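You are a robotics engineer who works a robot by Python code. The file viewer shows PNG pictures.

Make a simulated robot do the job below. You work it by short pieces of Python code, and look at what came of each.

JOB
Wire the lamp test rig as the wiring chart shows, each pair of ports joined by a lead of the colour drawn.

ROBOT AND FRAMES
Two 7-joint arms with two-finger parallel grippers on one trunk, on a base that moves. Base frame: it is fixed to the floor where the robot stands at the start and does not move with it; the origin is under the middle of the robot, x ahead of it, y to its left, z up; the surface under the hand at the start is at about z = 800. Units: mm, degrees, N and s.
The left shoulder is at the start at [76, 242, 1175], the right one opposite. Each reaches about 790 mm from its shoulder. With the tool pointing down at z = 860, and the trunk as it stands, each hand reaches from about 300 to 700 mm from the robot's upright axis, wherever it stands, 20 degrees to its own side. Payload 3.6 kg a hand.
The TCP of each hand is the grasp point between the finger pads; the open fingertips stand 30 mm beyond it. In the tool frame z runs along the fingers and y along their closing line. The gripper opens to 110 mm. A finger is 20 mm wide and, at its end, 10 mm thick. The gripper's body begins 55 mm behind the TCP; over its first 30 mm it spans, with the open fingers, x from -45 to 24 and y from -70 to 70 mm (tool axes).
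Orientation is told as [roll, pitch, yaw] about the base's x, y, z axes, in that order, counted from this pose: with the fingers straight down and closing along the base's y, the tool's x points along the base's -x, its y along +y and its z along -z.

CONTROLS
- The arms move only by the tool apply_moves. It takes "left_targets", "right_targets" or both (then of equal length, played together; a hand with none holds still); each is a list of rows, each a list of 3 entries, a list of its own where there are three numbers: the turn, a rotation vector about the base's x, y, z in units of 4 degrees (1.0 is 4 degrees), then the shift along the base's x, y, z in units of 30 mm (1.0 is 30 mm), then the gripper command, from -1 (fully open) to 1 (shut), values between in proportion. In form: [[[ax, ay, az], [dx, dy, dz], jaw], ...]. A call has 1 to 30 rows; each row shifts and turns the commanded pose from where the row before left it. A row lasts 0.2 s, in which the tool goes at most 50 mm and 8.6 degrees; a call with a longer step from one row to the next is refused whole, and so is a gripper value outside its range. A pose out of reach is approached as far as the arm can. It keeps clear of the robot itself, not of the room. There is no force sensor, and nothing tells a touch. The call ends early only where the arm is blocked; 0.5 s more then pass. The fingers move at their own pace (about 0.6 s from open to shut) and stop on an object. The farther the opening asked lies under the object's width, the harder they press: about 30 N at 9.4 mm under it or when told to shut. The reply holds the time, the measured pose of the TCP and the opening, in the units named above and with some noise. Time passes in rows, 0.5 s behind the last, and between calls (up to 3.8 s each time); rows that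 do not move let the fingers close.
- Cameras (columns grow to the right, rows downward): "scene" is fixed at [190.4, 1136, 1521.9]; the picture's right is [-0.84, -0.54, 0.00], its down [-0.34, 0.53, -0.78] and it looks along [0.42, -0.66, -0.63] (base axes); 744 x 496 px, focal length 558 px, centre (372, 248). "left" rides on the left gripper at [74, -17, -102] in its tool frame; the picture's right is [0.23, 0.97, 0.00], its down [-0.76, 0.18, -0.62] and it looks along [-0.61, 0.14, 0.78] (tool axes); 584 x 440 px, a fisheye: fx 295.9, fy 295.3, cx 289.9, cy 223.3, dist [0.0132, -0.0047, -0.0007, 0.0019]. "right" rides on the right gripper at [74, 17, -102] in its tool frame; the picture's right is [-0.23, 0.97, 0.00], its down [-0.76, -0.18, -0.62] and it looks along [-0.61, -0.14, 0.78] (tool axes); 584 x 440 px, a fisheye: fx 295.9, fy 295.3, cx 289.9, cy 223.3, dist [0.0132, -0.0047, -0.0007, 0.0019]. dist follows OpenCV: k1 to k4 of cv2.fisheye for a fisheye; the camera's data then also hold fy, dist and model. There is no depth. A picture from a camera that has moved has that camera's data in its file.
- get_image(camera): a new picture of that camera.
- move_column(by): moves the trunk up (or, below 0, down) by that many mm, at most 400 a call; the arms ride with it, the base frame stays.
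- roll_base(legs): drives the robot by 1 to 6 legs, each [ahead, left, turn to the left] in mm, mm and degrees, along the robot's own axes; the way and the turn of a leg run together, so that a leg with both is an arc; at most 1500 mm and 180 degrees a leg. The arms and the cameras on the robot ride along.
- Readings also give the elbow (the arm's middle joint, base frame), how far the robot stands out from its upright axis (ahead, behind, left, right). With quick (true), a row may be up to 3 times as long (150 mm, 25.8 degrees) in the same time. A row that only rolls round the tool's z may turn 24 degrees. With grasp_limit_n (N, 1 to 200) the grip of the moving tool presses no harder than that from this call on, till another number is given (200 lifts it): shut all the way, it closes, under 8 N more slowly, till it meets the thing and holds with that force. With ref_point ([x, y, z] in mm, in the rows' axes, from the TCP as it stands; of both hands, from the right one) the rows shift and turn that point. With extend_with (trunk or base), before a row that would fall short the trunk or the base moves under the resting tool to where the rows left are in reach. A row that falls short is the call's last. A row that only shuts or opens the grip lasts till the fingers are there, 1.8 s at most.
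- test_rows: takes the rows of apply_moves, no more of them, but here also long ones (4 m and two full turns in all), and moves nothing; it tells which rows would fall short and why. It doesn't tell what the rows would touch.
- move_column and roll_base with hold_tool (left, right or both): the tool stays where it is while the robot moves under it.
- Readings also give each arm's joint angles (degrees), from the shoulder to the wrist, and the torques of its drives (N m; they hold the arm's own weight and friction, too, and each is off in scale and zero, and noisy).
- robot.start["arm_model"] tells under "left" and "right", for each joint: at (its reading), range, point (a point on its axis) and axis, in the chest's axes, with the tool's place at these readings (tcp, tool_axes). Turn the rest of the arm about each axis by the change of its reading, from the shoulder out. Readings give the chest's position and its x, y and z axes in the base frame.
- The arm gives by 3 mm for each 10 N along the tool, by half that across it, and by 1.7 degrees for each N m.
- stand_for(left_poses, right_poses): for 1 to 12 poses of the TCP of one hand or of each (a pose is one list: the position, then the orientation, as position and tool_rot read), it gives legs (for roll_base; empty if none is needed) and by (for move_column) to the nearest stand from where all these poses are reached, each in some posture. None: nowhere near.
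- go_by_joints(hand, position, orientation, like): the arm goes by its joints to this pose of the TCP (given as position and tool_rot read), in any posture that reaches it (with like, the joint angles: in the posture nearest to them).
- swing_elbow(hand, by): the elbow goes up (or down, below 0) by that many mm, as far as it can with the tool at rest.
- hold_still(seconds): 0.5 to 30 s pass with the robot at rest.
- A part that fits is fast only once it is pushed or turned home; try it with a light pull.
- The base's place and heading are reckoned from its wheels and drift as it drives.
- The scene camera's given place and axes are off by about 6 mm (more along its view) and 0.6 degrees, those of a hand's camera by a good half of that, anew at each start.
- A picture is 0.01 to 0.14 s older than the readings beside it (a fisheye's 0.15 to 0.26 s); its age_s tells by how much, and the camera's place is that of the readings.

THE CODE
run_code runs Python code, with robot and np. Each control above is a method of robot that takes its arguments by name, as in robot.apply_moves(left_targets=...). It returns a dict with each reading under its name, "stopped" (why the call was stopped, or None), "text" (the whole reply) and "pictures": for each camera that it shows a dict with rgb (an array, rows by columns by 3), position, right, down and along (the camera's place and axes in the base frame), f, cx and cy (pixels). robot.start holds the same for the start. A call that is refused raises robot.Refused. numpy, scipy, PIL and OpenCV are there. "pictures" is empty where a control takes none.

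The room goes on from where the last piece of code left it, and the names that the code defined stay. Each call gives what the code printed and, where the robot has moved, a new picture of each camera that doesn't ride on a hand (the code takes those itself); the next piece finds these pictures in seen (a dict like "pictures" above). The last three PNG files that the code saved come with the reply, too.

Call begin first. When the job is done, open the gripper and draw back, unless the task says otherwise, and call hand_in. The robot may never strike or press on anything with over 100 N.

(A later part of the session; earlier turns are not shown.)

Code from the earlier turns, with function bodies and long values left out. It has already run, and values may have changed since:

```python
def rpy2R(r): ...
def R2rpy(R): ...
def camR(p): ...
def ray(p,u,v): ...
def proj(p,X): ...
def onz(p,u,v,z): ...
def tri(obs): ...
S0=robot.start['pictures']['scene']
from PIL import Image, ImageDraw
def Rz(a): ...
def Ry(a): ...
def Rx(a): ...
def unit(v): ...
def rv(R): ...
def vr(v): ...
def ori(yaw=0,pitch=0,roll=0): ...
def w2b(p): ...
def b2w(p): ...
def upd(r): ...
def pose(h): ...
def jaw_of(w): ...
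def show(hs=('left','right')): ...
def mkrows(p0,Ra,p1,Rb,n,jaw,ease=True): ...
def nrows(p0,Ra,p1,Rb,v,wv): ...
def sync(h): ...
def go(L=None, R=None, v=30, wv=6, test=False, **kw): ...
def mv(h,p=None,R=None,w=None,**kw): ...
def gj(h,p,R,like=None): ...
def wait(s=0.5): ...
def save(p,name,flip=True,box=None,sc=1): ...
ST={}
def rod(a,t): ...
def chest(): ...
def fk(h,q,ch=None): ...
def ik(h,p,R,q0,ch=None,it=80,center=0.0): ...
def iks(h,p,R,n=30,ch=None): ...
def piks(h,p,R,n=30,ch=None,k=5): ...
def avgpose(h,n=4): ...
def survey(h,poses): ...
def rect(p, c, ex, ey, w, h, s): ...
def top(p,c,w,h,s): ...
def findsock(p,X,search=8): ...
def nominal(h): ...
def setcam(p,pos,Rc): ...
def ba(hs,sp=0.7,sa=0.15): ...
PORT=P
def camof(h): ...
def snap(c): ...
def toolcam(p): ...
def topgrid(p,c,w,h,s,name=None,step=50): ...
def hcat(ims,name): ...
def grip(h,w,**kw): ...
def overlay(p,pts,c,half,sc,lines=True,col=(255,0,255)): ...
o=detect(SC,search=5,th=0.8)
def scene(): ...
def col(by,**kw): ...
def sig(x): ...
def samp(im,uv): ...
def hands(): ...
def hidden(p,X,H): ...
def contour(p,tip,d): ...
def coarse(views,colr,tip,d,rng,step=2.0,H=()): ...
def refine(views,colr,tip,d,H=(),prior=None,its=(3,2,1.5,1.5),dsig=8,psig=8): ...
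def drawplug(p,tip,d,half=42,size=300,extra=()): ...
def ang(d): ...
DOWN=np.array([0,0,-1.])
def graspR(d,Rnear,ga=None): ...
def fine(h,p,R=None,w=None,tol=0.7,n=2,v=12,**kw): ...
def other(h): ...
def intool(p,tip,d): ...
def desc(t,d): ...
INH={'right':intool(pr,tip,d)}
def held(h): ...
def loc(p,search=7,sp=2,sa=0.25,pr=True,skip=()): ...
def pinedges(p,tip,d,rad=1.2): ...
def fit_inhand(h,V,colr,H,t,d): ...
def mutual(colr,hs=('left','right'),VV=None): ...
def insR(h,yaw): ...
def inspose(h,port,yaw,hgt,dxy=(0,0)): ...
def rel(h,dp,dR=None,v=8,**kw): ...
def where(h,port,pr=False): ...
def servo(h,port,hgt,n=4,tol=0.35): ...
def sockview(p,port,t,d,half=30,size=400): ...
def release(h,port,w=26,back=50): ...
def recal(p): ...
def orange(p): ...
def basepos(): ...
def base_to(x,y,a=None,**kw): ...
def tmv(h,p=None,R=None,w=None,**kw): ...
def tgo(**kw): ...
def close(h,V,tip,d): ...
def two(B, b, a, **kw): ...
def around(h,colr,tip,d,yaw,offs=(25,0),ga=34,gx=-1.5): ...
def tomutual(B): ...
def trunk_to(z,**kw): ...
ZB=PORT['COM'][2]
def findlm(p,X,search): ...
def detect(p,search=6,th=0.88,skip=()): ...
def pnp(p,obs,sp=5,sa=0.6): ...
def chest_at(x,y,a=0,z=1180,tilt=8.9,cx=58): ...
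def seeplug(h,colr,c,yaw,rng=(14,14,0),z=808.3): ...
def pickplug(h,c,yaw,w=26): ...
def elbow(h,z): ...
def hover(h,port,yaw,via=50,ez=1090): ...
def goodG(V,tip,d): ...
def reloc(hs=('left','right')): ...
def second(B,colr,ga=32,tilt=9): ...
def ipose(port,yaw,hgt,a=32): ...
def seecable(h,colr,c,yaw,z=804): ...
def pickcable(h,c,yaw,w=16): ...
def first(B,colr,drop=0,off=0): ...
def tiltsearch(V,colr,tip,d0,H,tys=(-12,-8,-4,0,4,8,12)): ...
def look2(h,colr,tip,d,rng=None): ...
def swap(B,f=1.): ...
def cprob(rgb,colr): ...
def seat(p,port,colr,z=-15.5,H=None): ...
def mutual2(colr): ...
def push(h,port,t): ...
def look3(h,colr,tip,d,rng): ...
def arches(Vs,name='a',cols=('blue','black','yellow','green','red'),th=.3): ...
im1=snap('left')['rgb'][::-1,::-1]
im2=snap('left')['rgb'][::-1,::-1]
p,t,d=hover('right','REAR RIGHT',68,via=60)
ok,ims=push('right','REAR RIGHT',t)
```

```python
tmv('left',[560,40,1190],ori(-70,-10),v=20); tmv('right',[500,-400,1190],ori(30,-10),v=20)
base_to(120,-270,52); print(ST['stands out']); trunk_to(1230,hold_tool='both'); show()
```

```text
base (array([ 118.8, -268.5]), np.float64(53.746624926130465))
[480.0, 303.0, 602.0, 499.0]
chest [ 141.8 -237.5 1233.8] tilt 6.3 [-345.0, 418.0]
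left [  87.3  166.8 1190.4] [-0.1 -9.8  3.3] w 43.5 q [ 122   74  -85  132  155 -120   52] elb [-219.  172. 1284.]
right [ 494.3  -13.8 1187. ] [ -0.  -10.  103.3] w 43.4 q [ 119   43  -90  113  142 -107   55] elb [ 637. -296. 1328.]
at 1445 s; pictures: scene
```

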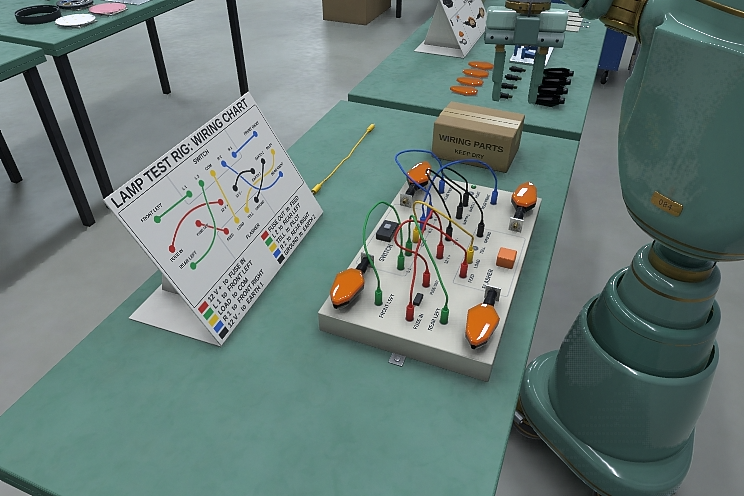

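```python
base_to(170,-285); reloc(('right',))
for hg in (833,900,1100):
    q,e,m,PP=ik('right',np.array([930,-485,hg],float),ori(90,0),[60,75,-70,50,110,-90,-60],center=1); print(q.round(),round(e,1),round(m),PP[3])
tmv('right',[760,-200,1170],ori(95,-3),v=25); show(['right'])
print(mv('right',[900,-430,1050],ori(90,0),test=True))
```

```text
base (array([ 172. , -283.5]), np.float64(53.94662492613047))
 loc right 21 rms 0.07 dtcp [1.1 2.6 0.4] [0.13, 0.13, 0.25]
 frame moved [1.1 2.6 0. ] 0.25
[ 10.  64.   3.  45.  94. -91. -51.] 0.0 43 [ 653.  -516.3 1100.5]
[ 20.  88. -43.  57. 127. -76. -50.] 0.0 37 [ 671.2 -541.3 1206.4]
[  53.   98.  -44.   64.  133. -117.  -29.] 0.0 31 [ 653.7 -566.8 1263.7]
right [ 760.  -199.4 1171. ] [ 0.2 -3.  95.3] w 43.4 q [ 120   76  -94  104  149 -131   35] elb [ 699. -480. 1274.]
every row is in reach
at 1450 s; pictures: scene
```

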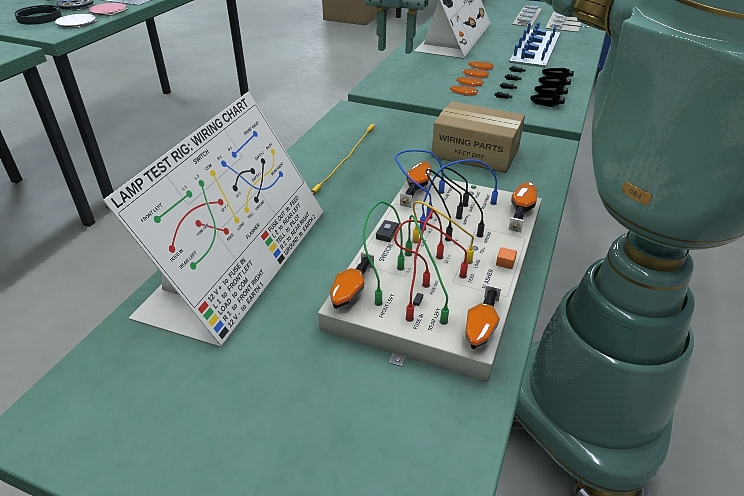

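```python
tmv('right',[900,-430,1050],ori(90,0),v=20); show(['right']); tmv('right',[928,-483,890],ori(90,0),40,v=20); wait(); show(['right'])
c,yw,im,sc=seeplug('right','yellow',(930,-485),90); hcat([im],'a')
print(mv('right',np.r_[c[:2],833],ori(yw,0),test=True))
```

```text
right [ 901.1 -430.4 1049.6] [ 0.3 -0.1 90.1] w 43.4 q [ 108   98  -97   79  126 -115  -16] elb [ 648. -577. 1222.]
right [ 928.7 -480.8  890.8] [-0.2 -0.1 90. ] w 39.2 q [  90   88 -118   58  130  -72  -52] elb [ 675. -534. 1211.]
 plug centre [ 933.5 -490.   808.2] yaw 89.8 {'n': [26], 'rms': 0.38, 'b': [-0.18]} 0.96
every row is in reach
at 1456 s; pictures: scene, a.png
```

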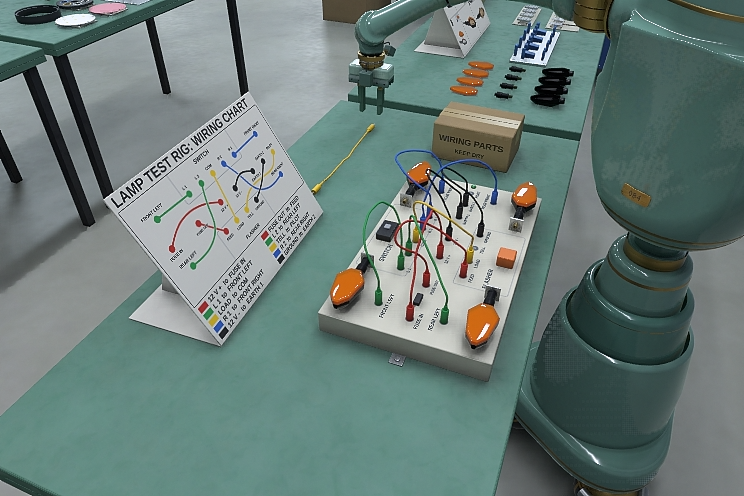

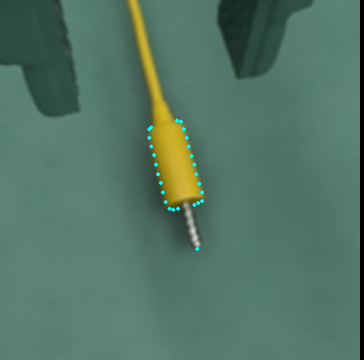

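```python
pickplug('right',c,yw)
tmv('right',[920,-450,1000],ori(90,0),v=15); tmv('right',[860,-340,1170],v=15)
col(240); show(['right']); assert pose('right')[0][2]>1390
tmv('right',[640,-130,1440],ori(120,0),v=20); show(['right'])
base_to(10,-10,0); reloc(); show()
tmv('right',[450,-160,1430],ori(90,0),v=20)
tip,d,V=first('left','yellow')
```

```text
at [ 934.2 -490.8  834. ]
 width 10.9
chest [ 175.8 -283.6 1470.5] tilt 0.5 [-583.0, 180.0]
right [ 860.7 -340.8 1408.5] [ 0.   0.  90.1] w 10.9 q [  90   81  -64   79  148 -152   25] elb [ 671. -529. 1483.]
right [ 638.6 -130.6 1441.4] [  0.1  -0.1 120.1] w 10.9 q [ 111   56  -87  105  157 -135   36] elb [ 687. -402. 1543.]
base (array([ 10.9, -14. ]), np.float64(-0.9025520551597559))
 loc left 13 rms 0.08 dtcp [ 0.4 -1.2  0.2] [-0.02, 0.04, -0.55]
 loc right 6 rms 0.08 dtcp [-2.4 -3.9  4.4] [0.14, 0.39, -0.7]
 frame moved [-1.  -2.6  0. ] -0.62
left [ 352.6  263.8 1430.3] [  0.1  -9.8 -51.7] w 43.5 q [ 106   70  -77  125  152 -123   51] elb [ 177.  513. 1515.]
right [ 405.9 -305.7 1441.3] [ 0.1  0.  64.7] w 10.9 q [ 111   56  -87  105  157 -135   36] elb [ 207. -501. 1545.]
  tilt scores [np.float64(0.54), np.float64(0.58), np.float64(0.62), np.float64(0.65), np.float64(0.66), np.float64(0.64), np.float64(0.6)]
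 plug [ 432.4  -22.1 1068. ] [0.6, 3.9] {'n': [25, 26], 'rms': 0.34, 'b': [0.31, -0.13], 'sc': 0.93}
 plug [ 432.3  -23.1 1067.9] [0.2, -2.5] {'n': [26, 26], 'rms': 0.3, 'b': [0.12, -0.31], 'sc': 0.93}
 plug [ 431.3  -23.3 1068.2] [0.4, -2.7] {'n': [26, 26], 'rms': 0.45, 'b': [0.32, -0.19], 'sc': 0.92}
 in tool tip [16.9 -0.1 50.7] ang 33.0 side 0.1 G [-1.9 -0.2 21.8]
at 1500 s; pictures: scene, a.png
```

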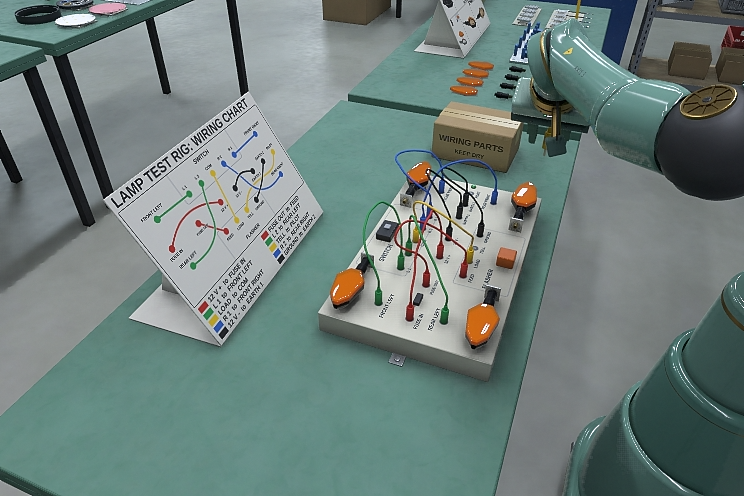

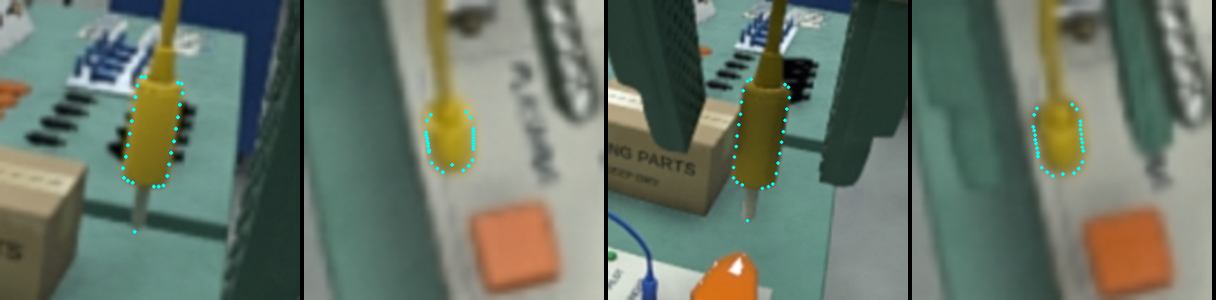

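```python
close('left',V,tip,d); swap('left'); tip,d,V=second('left','yellow')
if goodG(V,tip,d):
    close('right',V,tip,d); tomutual('left'); reloc(); VV=mutual('yellow')
```

```text
closed left 11.1
  tilt scores [np.float64(0.69), np.float64(0.7), np.float64(0.7), np.float64(0.69), np.float64(0.68), np.float64(0.65), np.float64(0.62)]
 plug [ 429.5   17.  1070.3] [0.3, 5.3] {'n': [26, 25], 'rms': 0.35, 'b': [-0.05, -0.06], 'sc': 0.94}
 plug [ 429.8   18.4 1070.8] [0.0, 7.3] {'n': [26, 22], 'rms': 0.37, 'b': [-0.03, -0.31], 'sc': 0.95}
 plug [ 428.9   19.  1071. ] [0.3, 7.9] {'n': [26, 26], 'rms': 0.4, 'b': [0.17, -0.07], 'sc': 0.94}
 in tool tip [16.8  0.9 51.9] ang 31.3 side -0.1 G [-1.1  1.  22.4]
 closed right 11.0
 loc left 20 rms 0.03 dtcp [-0.5  0.9 -0.5] [-0.05, 0.16, -0.07]
 loc right 26 rms 0.04 dtcp [-0.8 -0.5  0. ] [0.09, 0.06, 0.08]
 loc left 19 rms 0.03 dtcp [-0.9  0.9 -0.6] [-0.05, 0.1, -0.06]
 loc right 26 rms 0.03 dtcp [-0.9 -0.5  0. ] [0.08, 0.06, 0.07]
left {'n': [5, 12], 'rms': 0.38, 'b': [0.77, -0.11], 'pin': [3, 5]} tip [17.4  0.3 49.7] ang 34.0 side -0.1
right {'n': [8, 13], 'rms': 0.34, 'b': [-0.17, -0.09], 'pin': [3, 5]} tip [16.9  0.5 51.1] ang 30.9 side 0.0
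at 1525 s; pictures: scene, b.png, a.png
```

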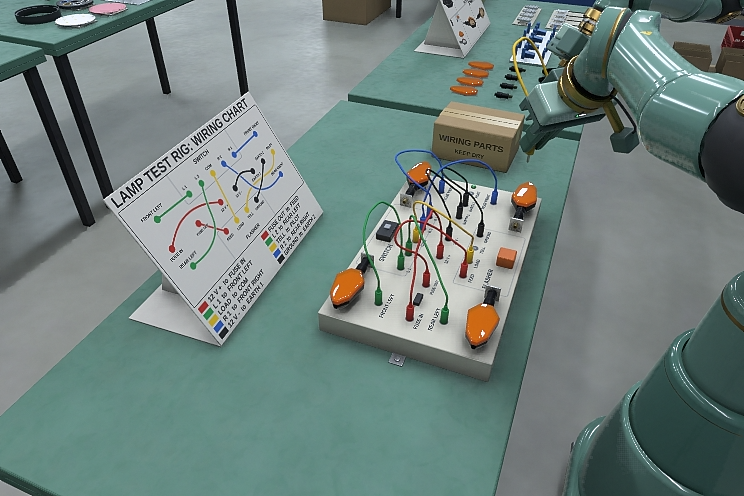

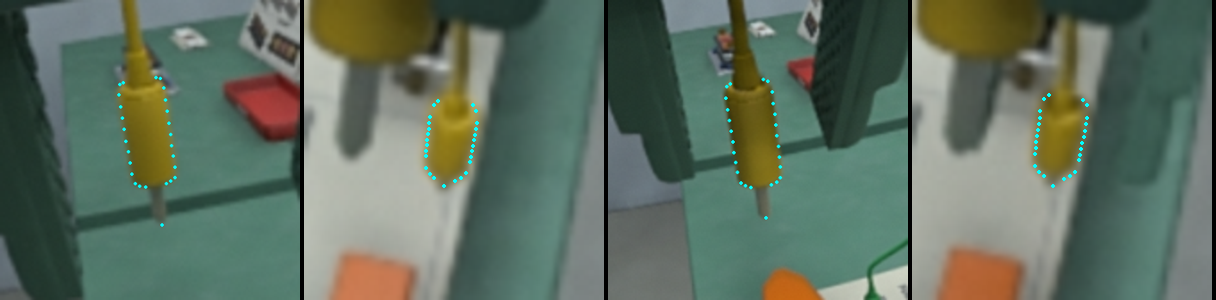

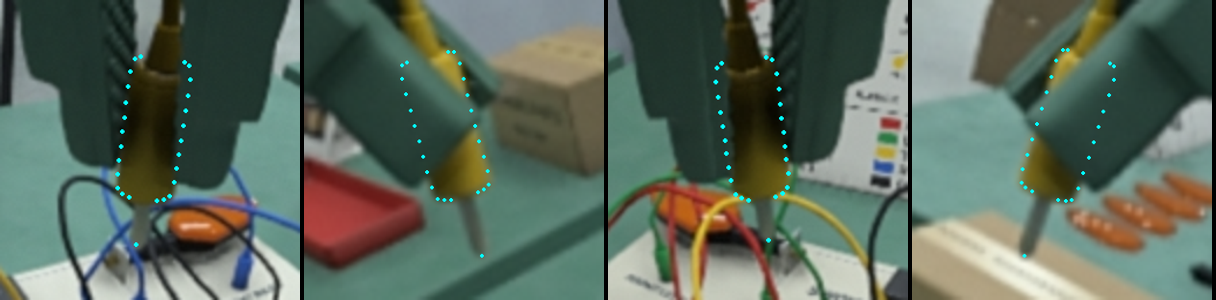

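```python
trunk_to(1180,hold_tool='both'); base_to(10,-130); reloc()
tgo(L=inspose('left',(480,-25),0,220),R=inspose('right',(570,-225),85,230),v=20)
tgo(L=inspose('left',(490,-22),0,60),R=inspose('right',(575,-220),85,115),v=12)
p,t,d=hover('left','TELL',0,via=0,ez=1100); show()
hcat([sockview(p,'TELL',t,d),p['rgb'][::-1,::-1]],'a')
```

```text
chest [  67.5  -12.2 1179.7] tilt 8.9 [-293.0, 470.0]
base (array([  12.8, -130.7]), np.float64(-1.326988825318093))
 loc left 15 rms 0.03 dtcp [-1.4  0.7 -1.5] [0.0, -0.14, -0.1]
 loc right 23 rms 0.05 dtcp [ 0.1 -0.1  0.2] [0.07, -0.0, -0.01]
  left tip-port [0.06, 0.73, 14.3] tilt [-0.1, -0.1] n 23 | meas-cmd [ 0.5 -0.8  1.2]
  left tip-port [-0.83, -0.0, 4.31] tilt [-0.1, -0.1] n 20 | meas-cmd [-0.6  0.3  0.4]
  left tip-port [-0.24, 0.07, 3.75] tilt [-0.1, -0.1] n 20 | meas-cmd [-0.9  0.3 -0. ]
left [507.7 -23.4 899.7] [  0.2 -33.9  -0.3] w 11.1 q [  87   35 -100  119   68  -97  123] elb [ 362.  258. 1117.]
right [ 574.2 -230.1 1013.2] [  0.2 -30.7  85. ] w 11.0 q [  67   17  -34   83  115 -127    4] elb [ 345. -453. 1035.]
at 1542 s; pictures: scene, a.png
```

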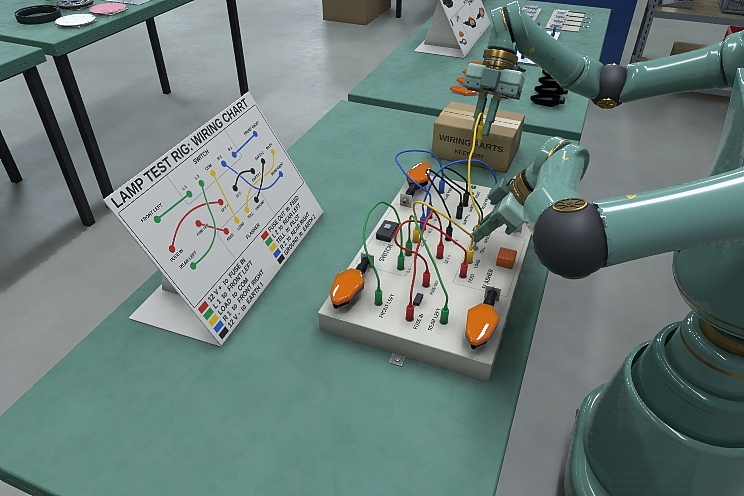

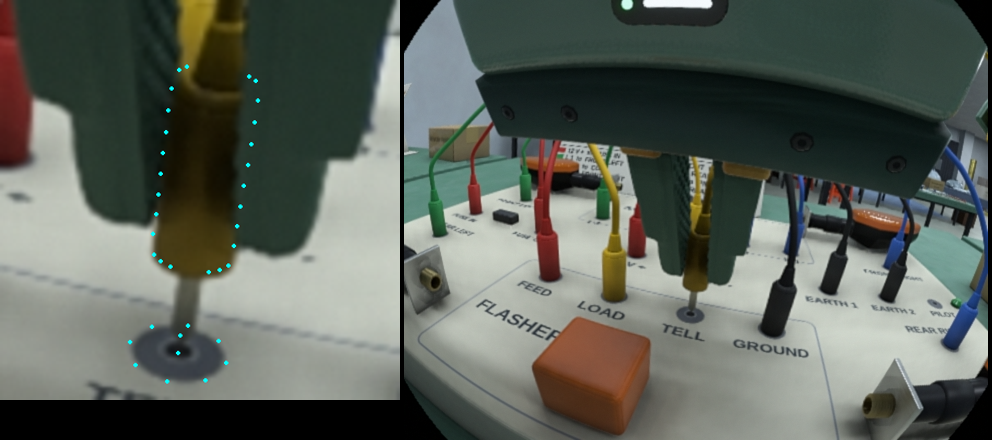

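```python
def axial(h,p,colr):
    t0=p['tp']+p['tR']@INH[h][0]; d0=p['tR']@INH[h][1]; H=[(p['tp'],p['tR'],ST[h+'_width'])]
    t1,d1,info=refine([p],colr,t0,d0,H,prior=lambda a,b:np.r_[((a-t0)-d0*((a-t0)@d0))/.3,(b-d0)*57.3/.3],its=(2,1.5,1.2)); print(' axial',t1-t0,info)
    INH[h]=(intool(p,t1,d1)[0],INH[h][1])
axial('left',p,'yellow'); p,t,d=servo('left','TELL',3.5,n=2,tol=0.6); im0=sockview(p,'TELL',t,d,size=300)
ok,ims=push('left','TELL',t); ims=[im0]+ims
if ok:
    release('left','TELL',w=20); rel('left',np.array([-50,0,100.]),v=12); sync('left'); tmv('left',[410,0,1110],ori(-10,-25)); tmv('left',[390,150,1130],ori(-40,-15),44)
    elbow('right',1130)
    p,t,d=hover('right','PILOT',85,via=60); axial('right',p,'yellow'); p,t,d=servo('right','PILOT',4,n=2,tol=0.6); ims.append(sockview(p,'PILOT',t,d)); show(); save(p,'b')
hcat(ims,'a')
```

```text
axial [ 0.  -0.3 -0.9] {'n': [6], 'rms': 0.07, 'b': [-0.03]}
  left tip-port [-0.21, -0.2, 2.88] tilt [-0.1, -0.1] n 20 | meas-cmd [-0.9  0.3 -0. ]
 aim -4.5  left tip-port [0.1, -0.04, -4.35] tilt [-0.2, -0.0] n 20 | meas-cmd [0.  0.2 1.1]
 aim -11  left tip-port [0.13, -0.03, -9.56] tilt [-0.2, 0.1] n 16 | meas-cmd [-0.9  0.2  1.8]
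 aim -17  left tip-port [0.17, -0.03, -13.26] tilt [0.1, -0.0] n 15 | meas-cmd [-1.5 -0.1  3.5]
 aim -20  left tip-port [0.22, -0.03, -16.08] tilt [0.3, -0.0] n 15 | meas-cmd [-1.1  0.1  3.5]
 aim -22  left tip-port [0.25, -0.04, -16.1] tilt [0.4, -0.0] n 15 | meas-cmd [-1.2  0.1  5.5]
 pull  left tip-port [0.16, -0.03, -16.09] tilt [-0.3, 0.1] n 15 | meas-cmd [-0.7 -0.  -1.6]
  right tip-port [-1.69, 0.73, 13.5] tilt [0.1, -0.0] n 9 | meas-cmd [-1.5 -0.6 -1.2]
  right tip-port [0.52, 0.36, 4.72] tilt [0.1, 0.1] n 6 | meas-cmd [-2.1 -1.5 -0.6]
  right tip-port [-0.14, -0.26, 3.88] tilt [0.1, 0.0] n 6 | meas-cmd [-2.  -0.7 -0.5]
 axial [0.2 0.  0.1] {'n': [9], 'rms': 0.15, 'b': [-0.24]}
  right tip-port [0.05, -0.22, 3.98] tilt [0.1, 0.0] n 6 | meas-cmd [-2.  -0.7 -0.5]
left [ 391.7  150.2 1127.4] [ -0.2 -14.7 -39.6] w 43.4 q [ 110   76  -72  131  146 -118   60] elb [ 200.  403. 1205.]
right [ 575.4 -223.8  901.2] [ -0.1 -31.   85.3] w 11.0 q [ 74  29 -71  79 112 -82 -21] elb [ 341. -506. 1067.]
at 1566 s; pictures: scene, b.png, a.png
```

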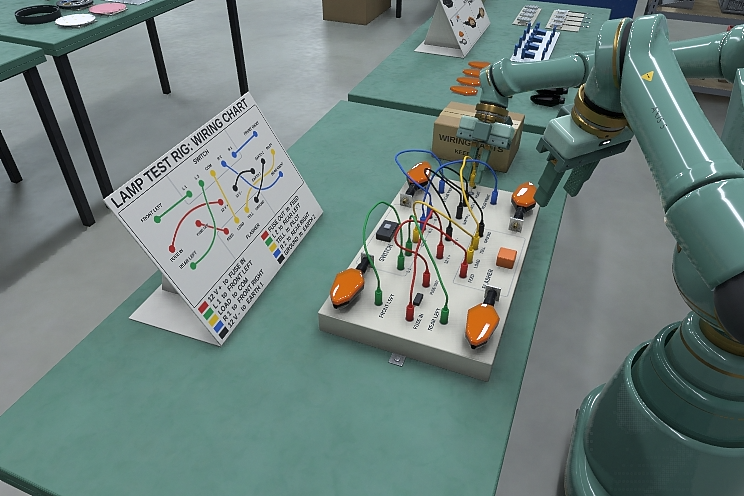

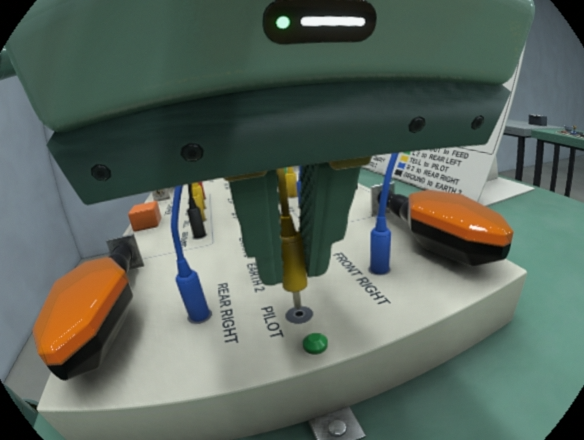

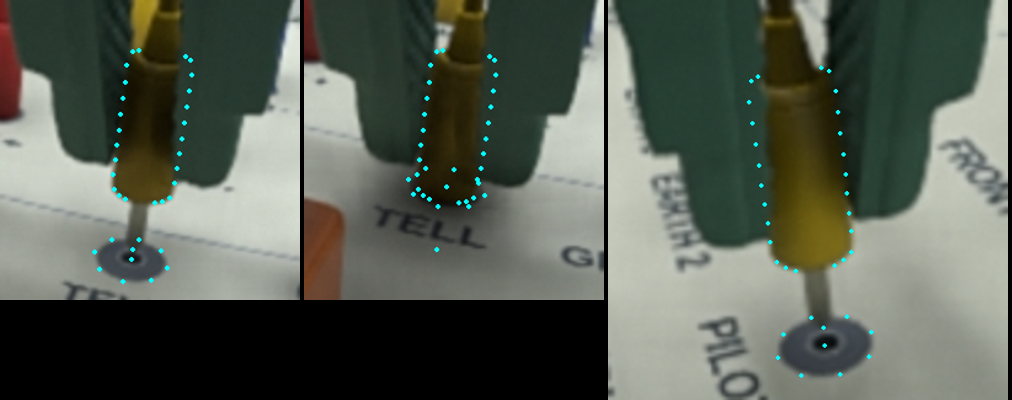

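```python
ok,ims=push('right','PILOT',t)
if ok:
    release('right','PILOT',w=24); rel('right',np.array([-5,-60,70.]),v=12); sync('right'); tmv('right',[540,-350,1040],ori(80,-20),110); wait(); ims.append(snap('right')['rgb'][::-1,::-1])
hcat(ims,'a')
```

```text
aim -4.5  right tip-port [0.38, 0.24, -4.44] tilt [0.2, 0.4] n 5 | meas-cmd [-0.3 -0.8 -0.1]
 aim -11  right tip-port [0.41, 0.26, -9.38] tilt [-0.0, 0.3] n 5 | meas-cmd [-0.8 -0.8  2.3]
 aim -17  right tip-port [0.43, 0.37, -12.27] tilt [0.0, 0.5] n 5 | meas-cmd [-0.9 -0.1  4.8]
 aim -20  right tip-port [0.47, 0.37, -15.79] tilt [0.1, 0.4] n 5 | meas-cmd [-0.8  0.7  4.1]
 aim -22  right tip-port [0.48, 0.4, -16.51] tilt [0.1, 0.5] n 5 | meas-cmd [-1.9 -0.4  5.3]
 aim -23.5  right tip-port [0.49, 0.41, -16.52] tilt [0.1, 0.5] n 5 | meas-cmd [-2.  -0.4  6.8]
 pull  right tip-port [0.46, 0.39, -16.54] tilt [-0.0, 0.2] n 5 | meas-cmd [-1.9 -0.1 -1.5]
at 1581 s; pictures: scene, a.png
```

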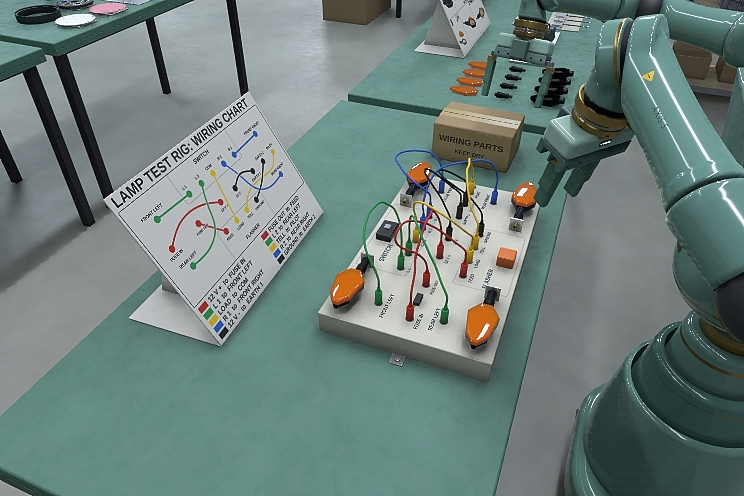

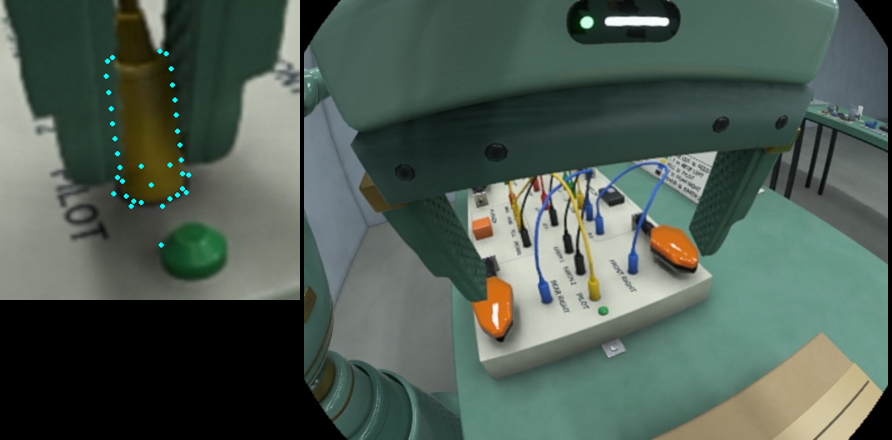

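```python
IV=[]
def shot(h,P_,R_):
    tmv(h,P_,R_,110,v=20); wait(1); p=loc(snap(h)); IV.append(p)
shot('right',[575,-300,935],ori(90,-25))
tmv('right',[480,-320,1000],ori(50,-25)); tmv('right',[430,-200,1000],ori(20,-25))
shot('right',[455,-140,945],ori(5,-25)); shot('right',[455,-45,945],ori(5,-25))
tmv('right',[410,-150,1020],ori(20,-20)); tmv('right',[400,-380,1100],ori(40,-10))
base_to(10,20)
tmv('left',[420,120,1020],ori(-15,-25)); shot('left',[455,50,945],ori(-5,-25)); shot('left',[455,140,945],ori(-5,-25))
tmv('left',[430,200,1000],ori(-20,-25)); tmv('left',[480,320,1000],ori(-50,-25)); shot('left',[575,300,935],ori(-90,-25))
WIRE=[('red','12V+','FUSE IN'),('red','FUSE OUT','FEED'),('green','L1','FRONT LEFT'),('green','L2','REAR LEFT'),('yellow','LOAD','COM'),('yellow','TELL','PILOT'),('blue','R1','FRONT RIGHT'),('blue','R2','REAR RIGHT'),('black','12V-','EARTH1'),('black','GROUND','EARTH2')]
tiles=[]
for colr,a_,b_ in WIRE:
    for k in (a_,b_):
        res=[]
        for p in IV:
            uv=proj(p,PORT[k]); D=np.linalg.norm(PORT[k]-p['position'])
            if D>330 or not(15<uv[0]<570 and 15<uv[1]<425) or hidden(p,PORT[k]+np.array([[0,0,0],[0,0,28]]),[(p['tp'],p['tR'],110)]).any(): continue
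            tt,dd,info=refine([p],colr,PORT[k]+[0,0,-16],DOWN,[(p['tp'],p['tR'],110)],prior=lambda a,b:np.r_[(a-PORT[k])[:2]/.15,b[:2]*57.3/.5],its=(2.5,1.5,1.2))
            res.append((D+8*(26-info['n'][0]),ZB-tt[2],info['n'][0],p))
        res.sort(key=lambda r:r[0]); print(k,colr,[(round(r[1],1),r[2]) for r in res])
        p=res[0][3]; v=unit((PORT[k]-p['position'])*[1,1,0]); im=Image.fromarray(rect(p,PORT[k]+[0,0,16],[v[1],-v[0],0],[0,0,-1],30,56,4)); dr=ImageDraw.Draw(im); dr.text((2,2),k,fill='magenta')
        for zz in (0,28): dr.line([(0,(44-zz)*4),(14,(44-zz)*4)],fill='magenta'); dr.line([(106,(44-zz)*4),(120,(44-zz)*4)],fill='magenta')
        tiles.append(im)
o=Image.new('RGB',(1240,452))
for i,im in enumerate(tiles): o.paste(im,((i%10)*124,(i//10)*228))
o.save('a.png')
```

```text
loc right 13 rms 0.03 dtcp [-0.9  0.6  0.2] [-0.06, 0.06, 0.02]
off right [-3.3  1.6  1.7] [-0.2 -0.1 -0.2]
 loc right 17 rms 0.03 dtcp [-0.1 -0.   0.1] [-0.03, 0.05, 0.03]
off right [-0.8  3.7  2.5] [-0.3  0.4 -0.1]
 loc right 18 rms 0.03 dtcp [ 0.6  0.5 -0.6] [0.02, 0.05, -0.03]
off right [-0.8  2.8  3.6] [-0.   0.3  0. ]
base (array([10.1, 20. ]), np.float64(-1.526988825318094))
 loc left 19 rms 0.02 dtcp [-0.8  0.6 -0.6] [-0.04, -0.02, -0.06]
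 loc left 20 rms 0.04 dtcp [-0.   1.7 -0.1] [-0.04, -0.01, -0.09]
 loc left 13 rms 0.04 dtcp [-0.5  1.  -0.7] [-0.02, 0.11, -0.22]
12V+ red [(np.float64(16.2), 26), (np.float64(16.2), 26)]
FUSE IN red [(np.float64(16.3), 26), (np.float64(16.4), 13)]
FUSE OUT red [(np.float64(16.3), 26), (np.float64(16.2), 26), (np.float64(16.2), 16)]
FEED red [(np.float64(16.6), 26), (np.float64(16.5), 21), (np.float64(16.5), 26)]
L1 green [(np.float64(16.0), 26), (np.float64(16.4), 18)]
FRONT LEFT green [(np.float64(16.3), 26)]
L2 green [(np.float64(16.0), 26)]
REAR LEFT green [(np.float64(16.0), 26), (np.float64(16.5), 20), (np.float64(16.2), 22), (np.float64(16.0), 25)]
LOAD yellow [(np.float64(16.5), 26), (np.float64(16.6), 25), (np.float64(16.6), 26)]
COM yellow []
Traceback (most recent call last):
  File "code126", line 23, in <module>
    p=res[0][3]; v=unit((PORT[k]-p['position'])*[1,1,0]); im=Image.fromarray(rect(p,PORT[k]+[0,0,16],[v[1],-v[0],0],[0,0,-1],30,56,4)); dr=ImageDraw.Draw(im); dr.text((2,2),k,fill='magenta')
      ~~~^^^
IndexError: list index out of range
at 1611 s; pictures: scene
```

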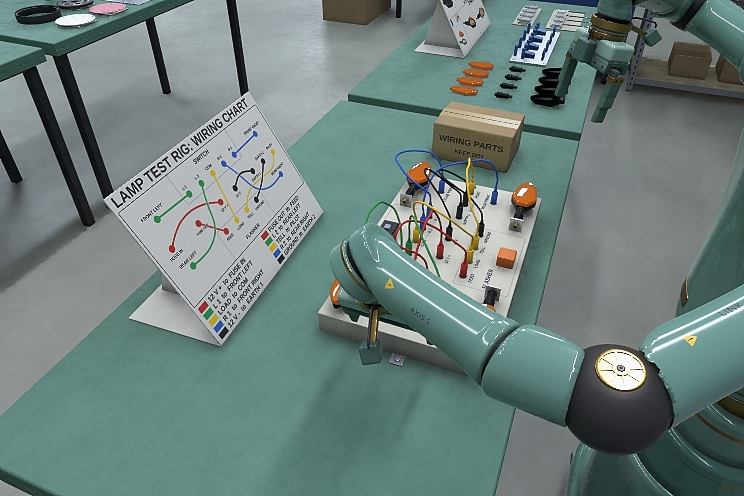

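```python
tmv('left',[520,380,1050],ori(-70,-15),v=20); tmv('left',[400,400,1130],ori(-40,-5),v=20)
tiles=[]
for colr,a_,b_ in WIRE:
    for k in (a_,b_):
        res=[]
        for p in IV:
            uv=proj(p,PORT[k]); D=np.linalg.norm(PORT[k]-p['position'])
            if D>400 or not(15<uv[0]<570 and 15<uv[1]<425) or hidden(p,PORT[k]+np.array([[0,0,0],[0,0,22]]),[(p['tp'],p['tR'],110)]).any(): continue
            tt,dd,info=refine([p],colr,PORT[k]+[0,0,-16],DOWN,[(p['tp'],p['tR'],110)],prior=lambda a,b:np.r_[(a-PORT[k])[:2]/.15,b[:2]*57.3/.5],its=(2.5,1.5,1.2))
            res.append((D+12*(26-info['n'][0]),float(ZB-tt[2]),info['n'][0],p))
        res.sort(key=lambda r:r[0]); print(k,colr,[(round(r[1],1),r[2]) for r in res])
        if not res: continue
        p=res[0][3]; v=unit((PORT[k]-p['position'])*[1,1,0]); im=Image.fromarray(rect(p,PORT[k]+[0,0,16],[v[1],-v[0],0],[0,0,-1],30,56,4)); dr=ImageDraw.Draw(im); dr.text((2,2),k,fill='magenta')
        for zz in (0,28): dr.line([(0,(44-zz)*4),(14,(44-zz)*4)],fill='magenta'); dr.line([(106,(44-zz)*4),(120,(44-zz)*4)],fill='magenta')
        tiles.append(im)
o=Image.new('RGB',(1240,452))
for i,im in enumerate(tiles): o.paste(im,((i%10)*124,(i//10)*228))
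o.save('a.png')
s=scene(); hcat([Image.fromarray(q['rgb']).crop((290,90,570,400)).resize((616,682),Image.BICUBIC) for q in (S0,s)],'b')
```

```text
12V+ red [(16.2, 26), (16.2, 26)]
FUSE IN red [(16.3, 26), (16.2, 26), (16.4, 13)]
FUSE OUT red [(16.3, 26), (16.2, 26), (16.2, 16), (16.5, 14)]
FEED red [(16.6, 26), (16.5, 21), (16.5, 26), (16.1, 23)]
L1 green [(16.0, 26), (15.8, 21), (16.4, 18)]
FRONT LEFT green [(16.3, 26), (15.3, 21)]
L2 green [(16.0, 26), (15.9, 23), (16.0, 18), (16.9, 8)]
REAR LEFT green [(16.0, 26), (16.5, 20), (16.2, 22), (16.0, 25)]
LOAD yellow [(16.5, 26), (16.6, 25), (16.6, 26), (16.2, 20)]
COM yellow [(15.7, 26), (15.5, 25)]
TELL yellow [(16.4, 26), (16.4, 26), (16.4, 22), (16.1, 15)]
PILOT yellow [(16.6, 26), (16.1, 26), (17.0, 17)]
R1 blue [(16.3, 26), (16.3, 26), (16.3, 21)]
FRONT RIGHT blue [(16.5, 26), (15.6, 23)]
R2 blue [(16.2, 26), (16.1, 26), (16.5, 20), (16.3, 18)]
REAR RIGHT blue [(16.1, 26), (15.8, 26), (15.9, 22), (15.8, 26)]
12V- black [(16.7, 26), (16.4, 26)]
EARTH1 black [(16.7, 26), (16.7, 26), (16.4, 24), (16.3, 19)]
GROUND black [(17.0, 26), (16.9, 26), (16.6, 26), (16.6, 18), (16.3, 24)]
EARTH2 black [(16.6, 26), (16.4, 26), (16.9, 11)]
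at 1615 s; pictures: scene, a.png, b.png
```

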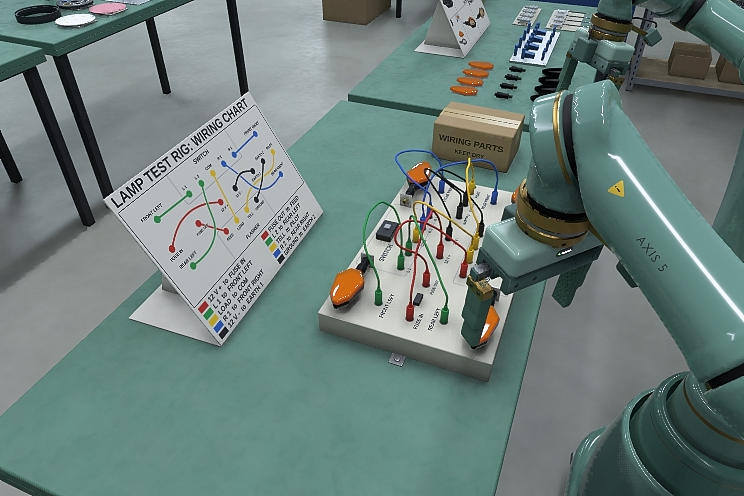

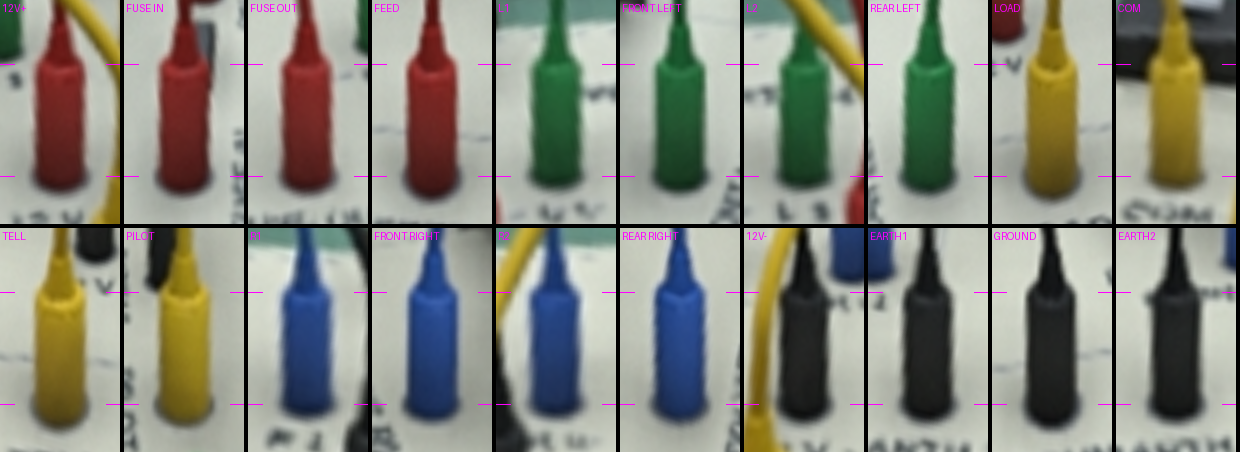

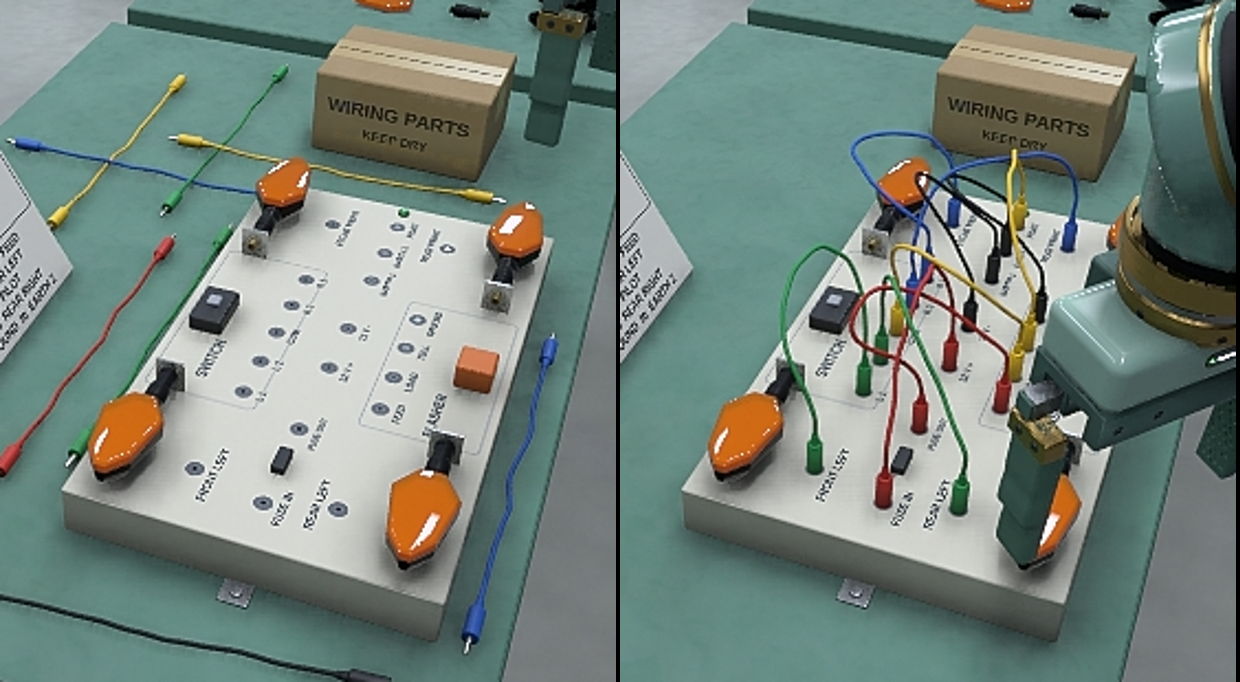

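Request:
hand_in()

```text
Handed in.
```

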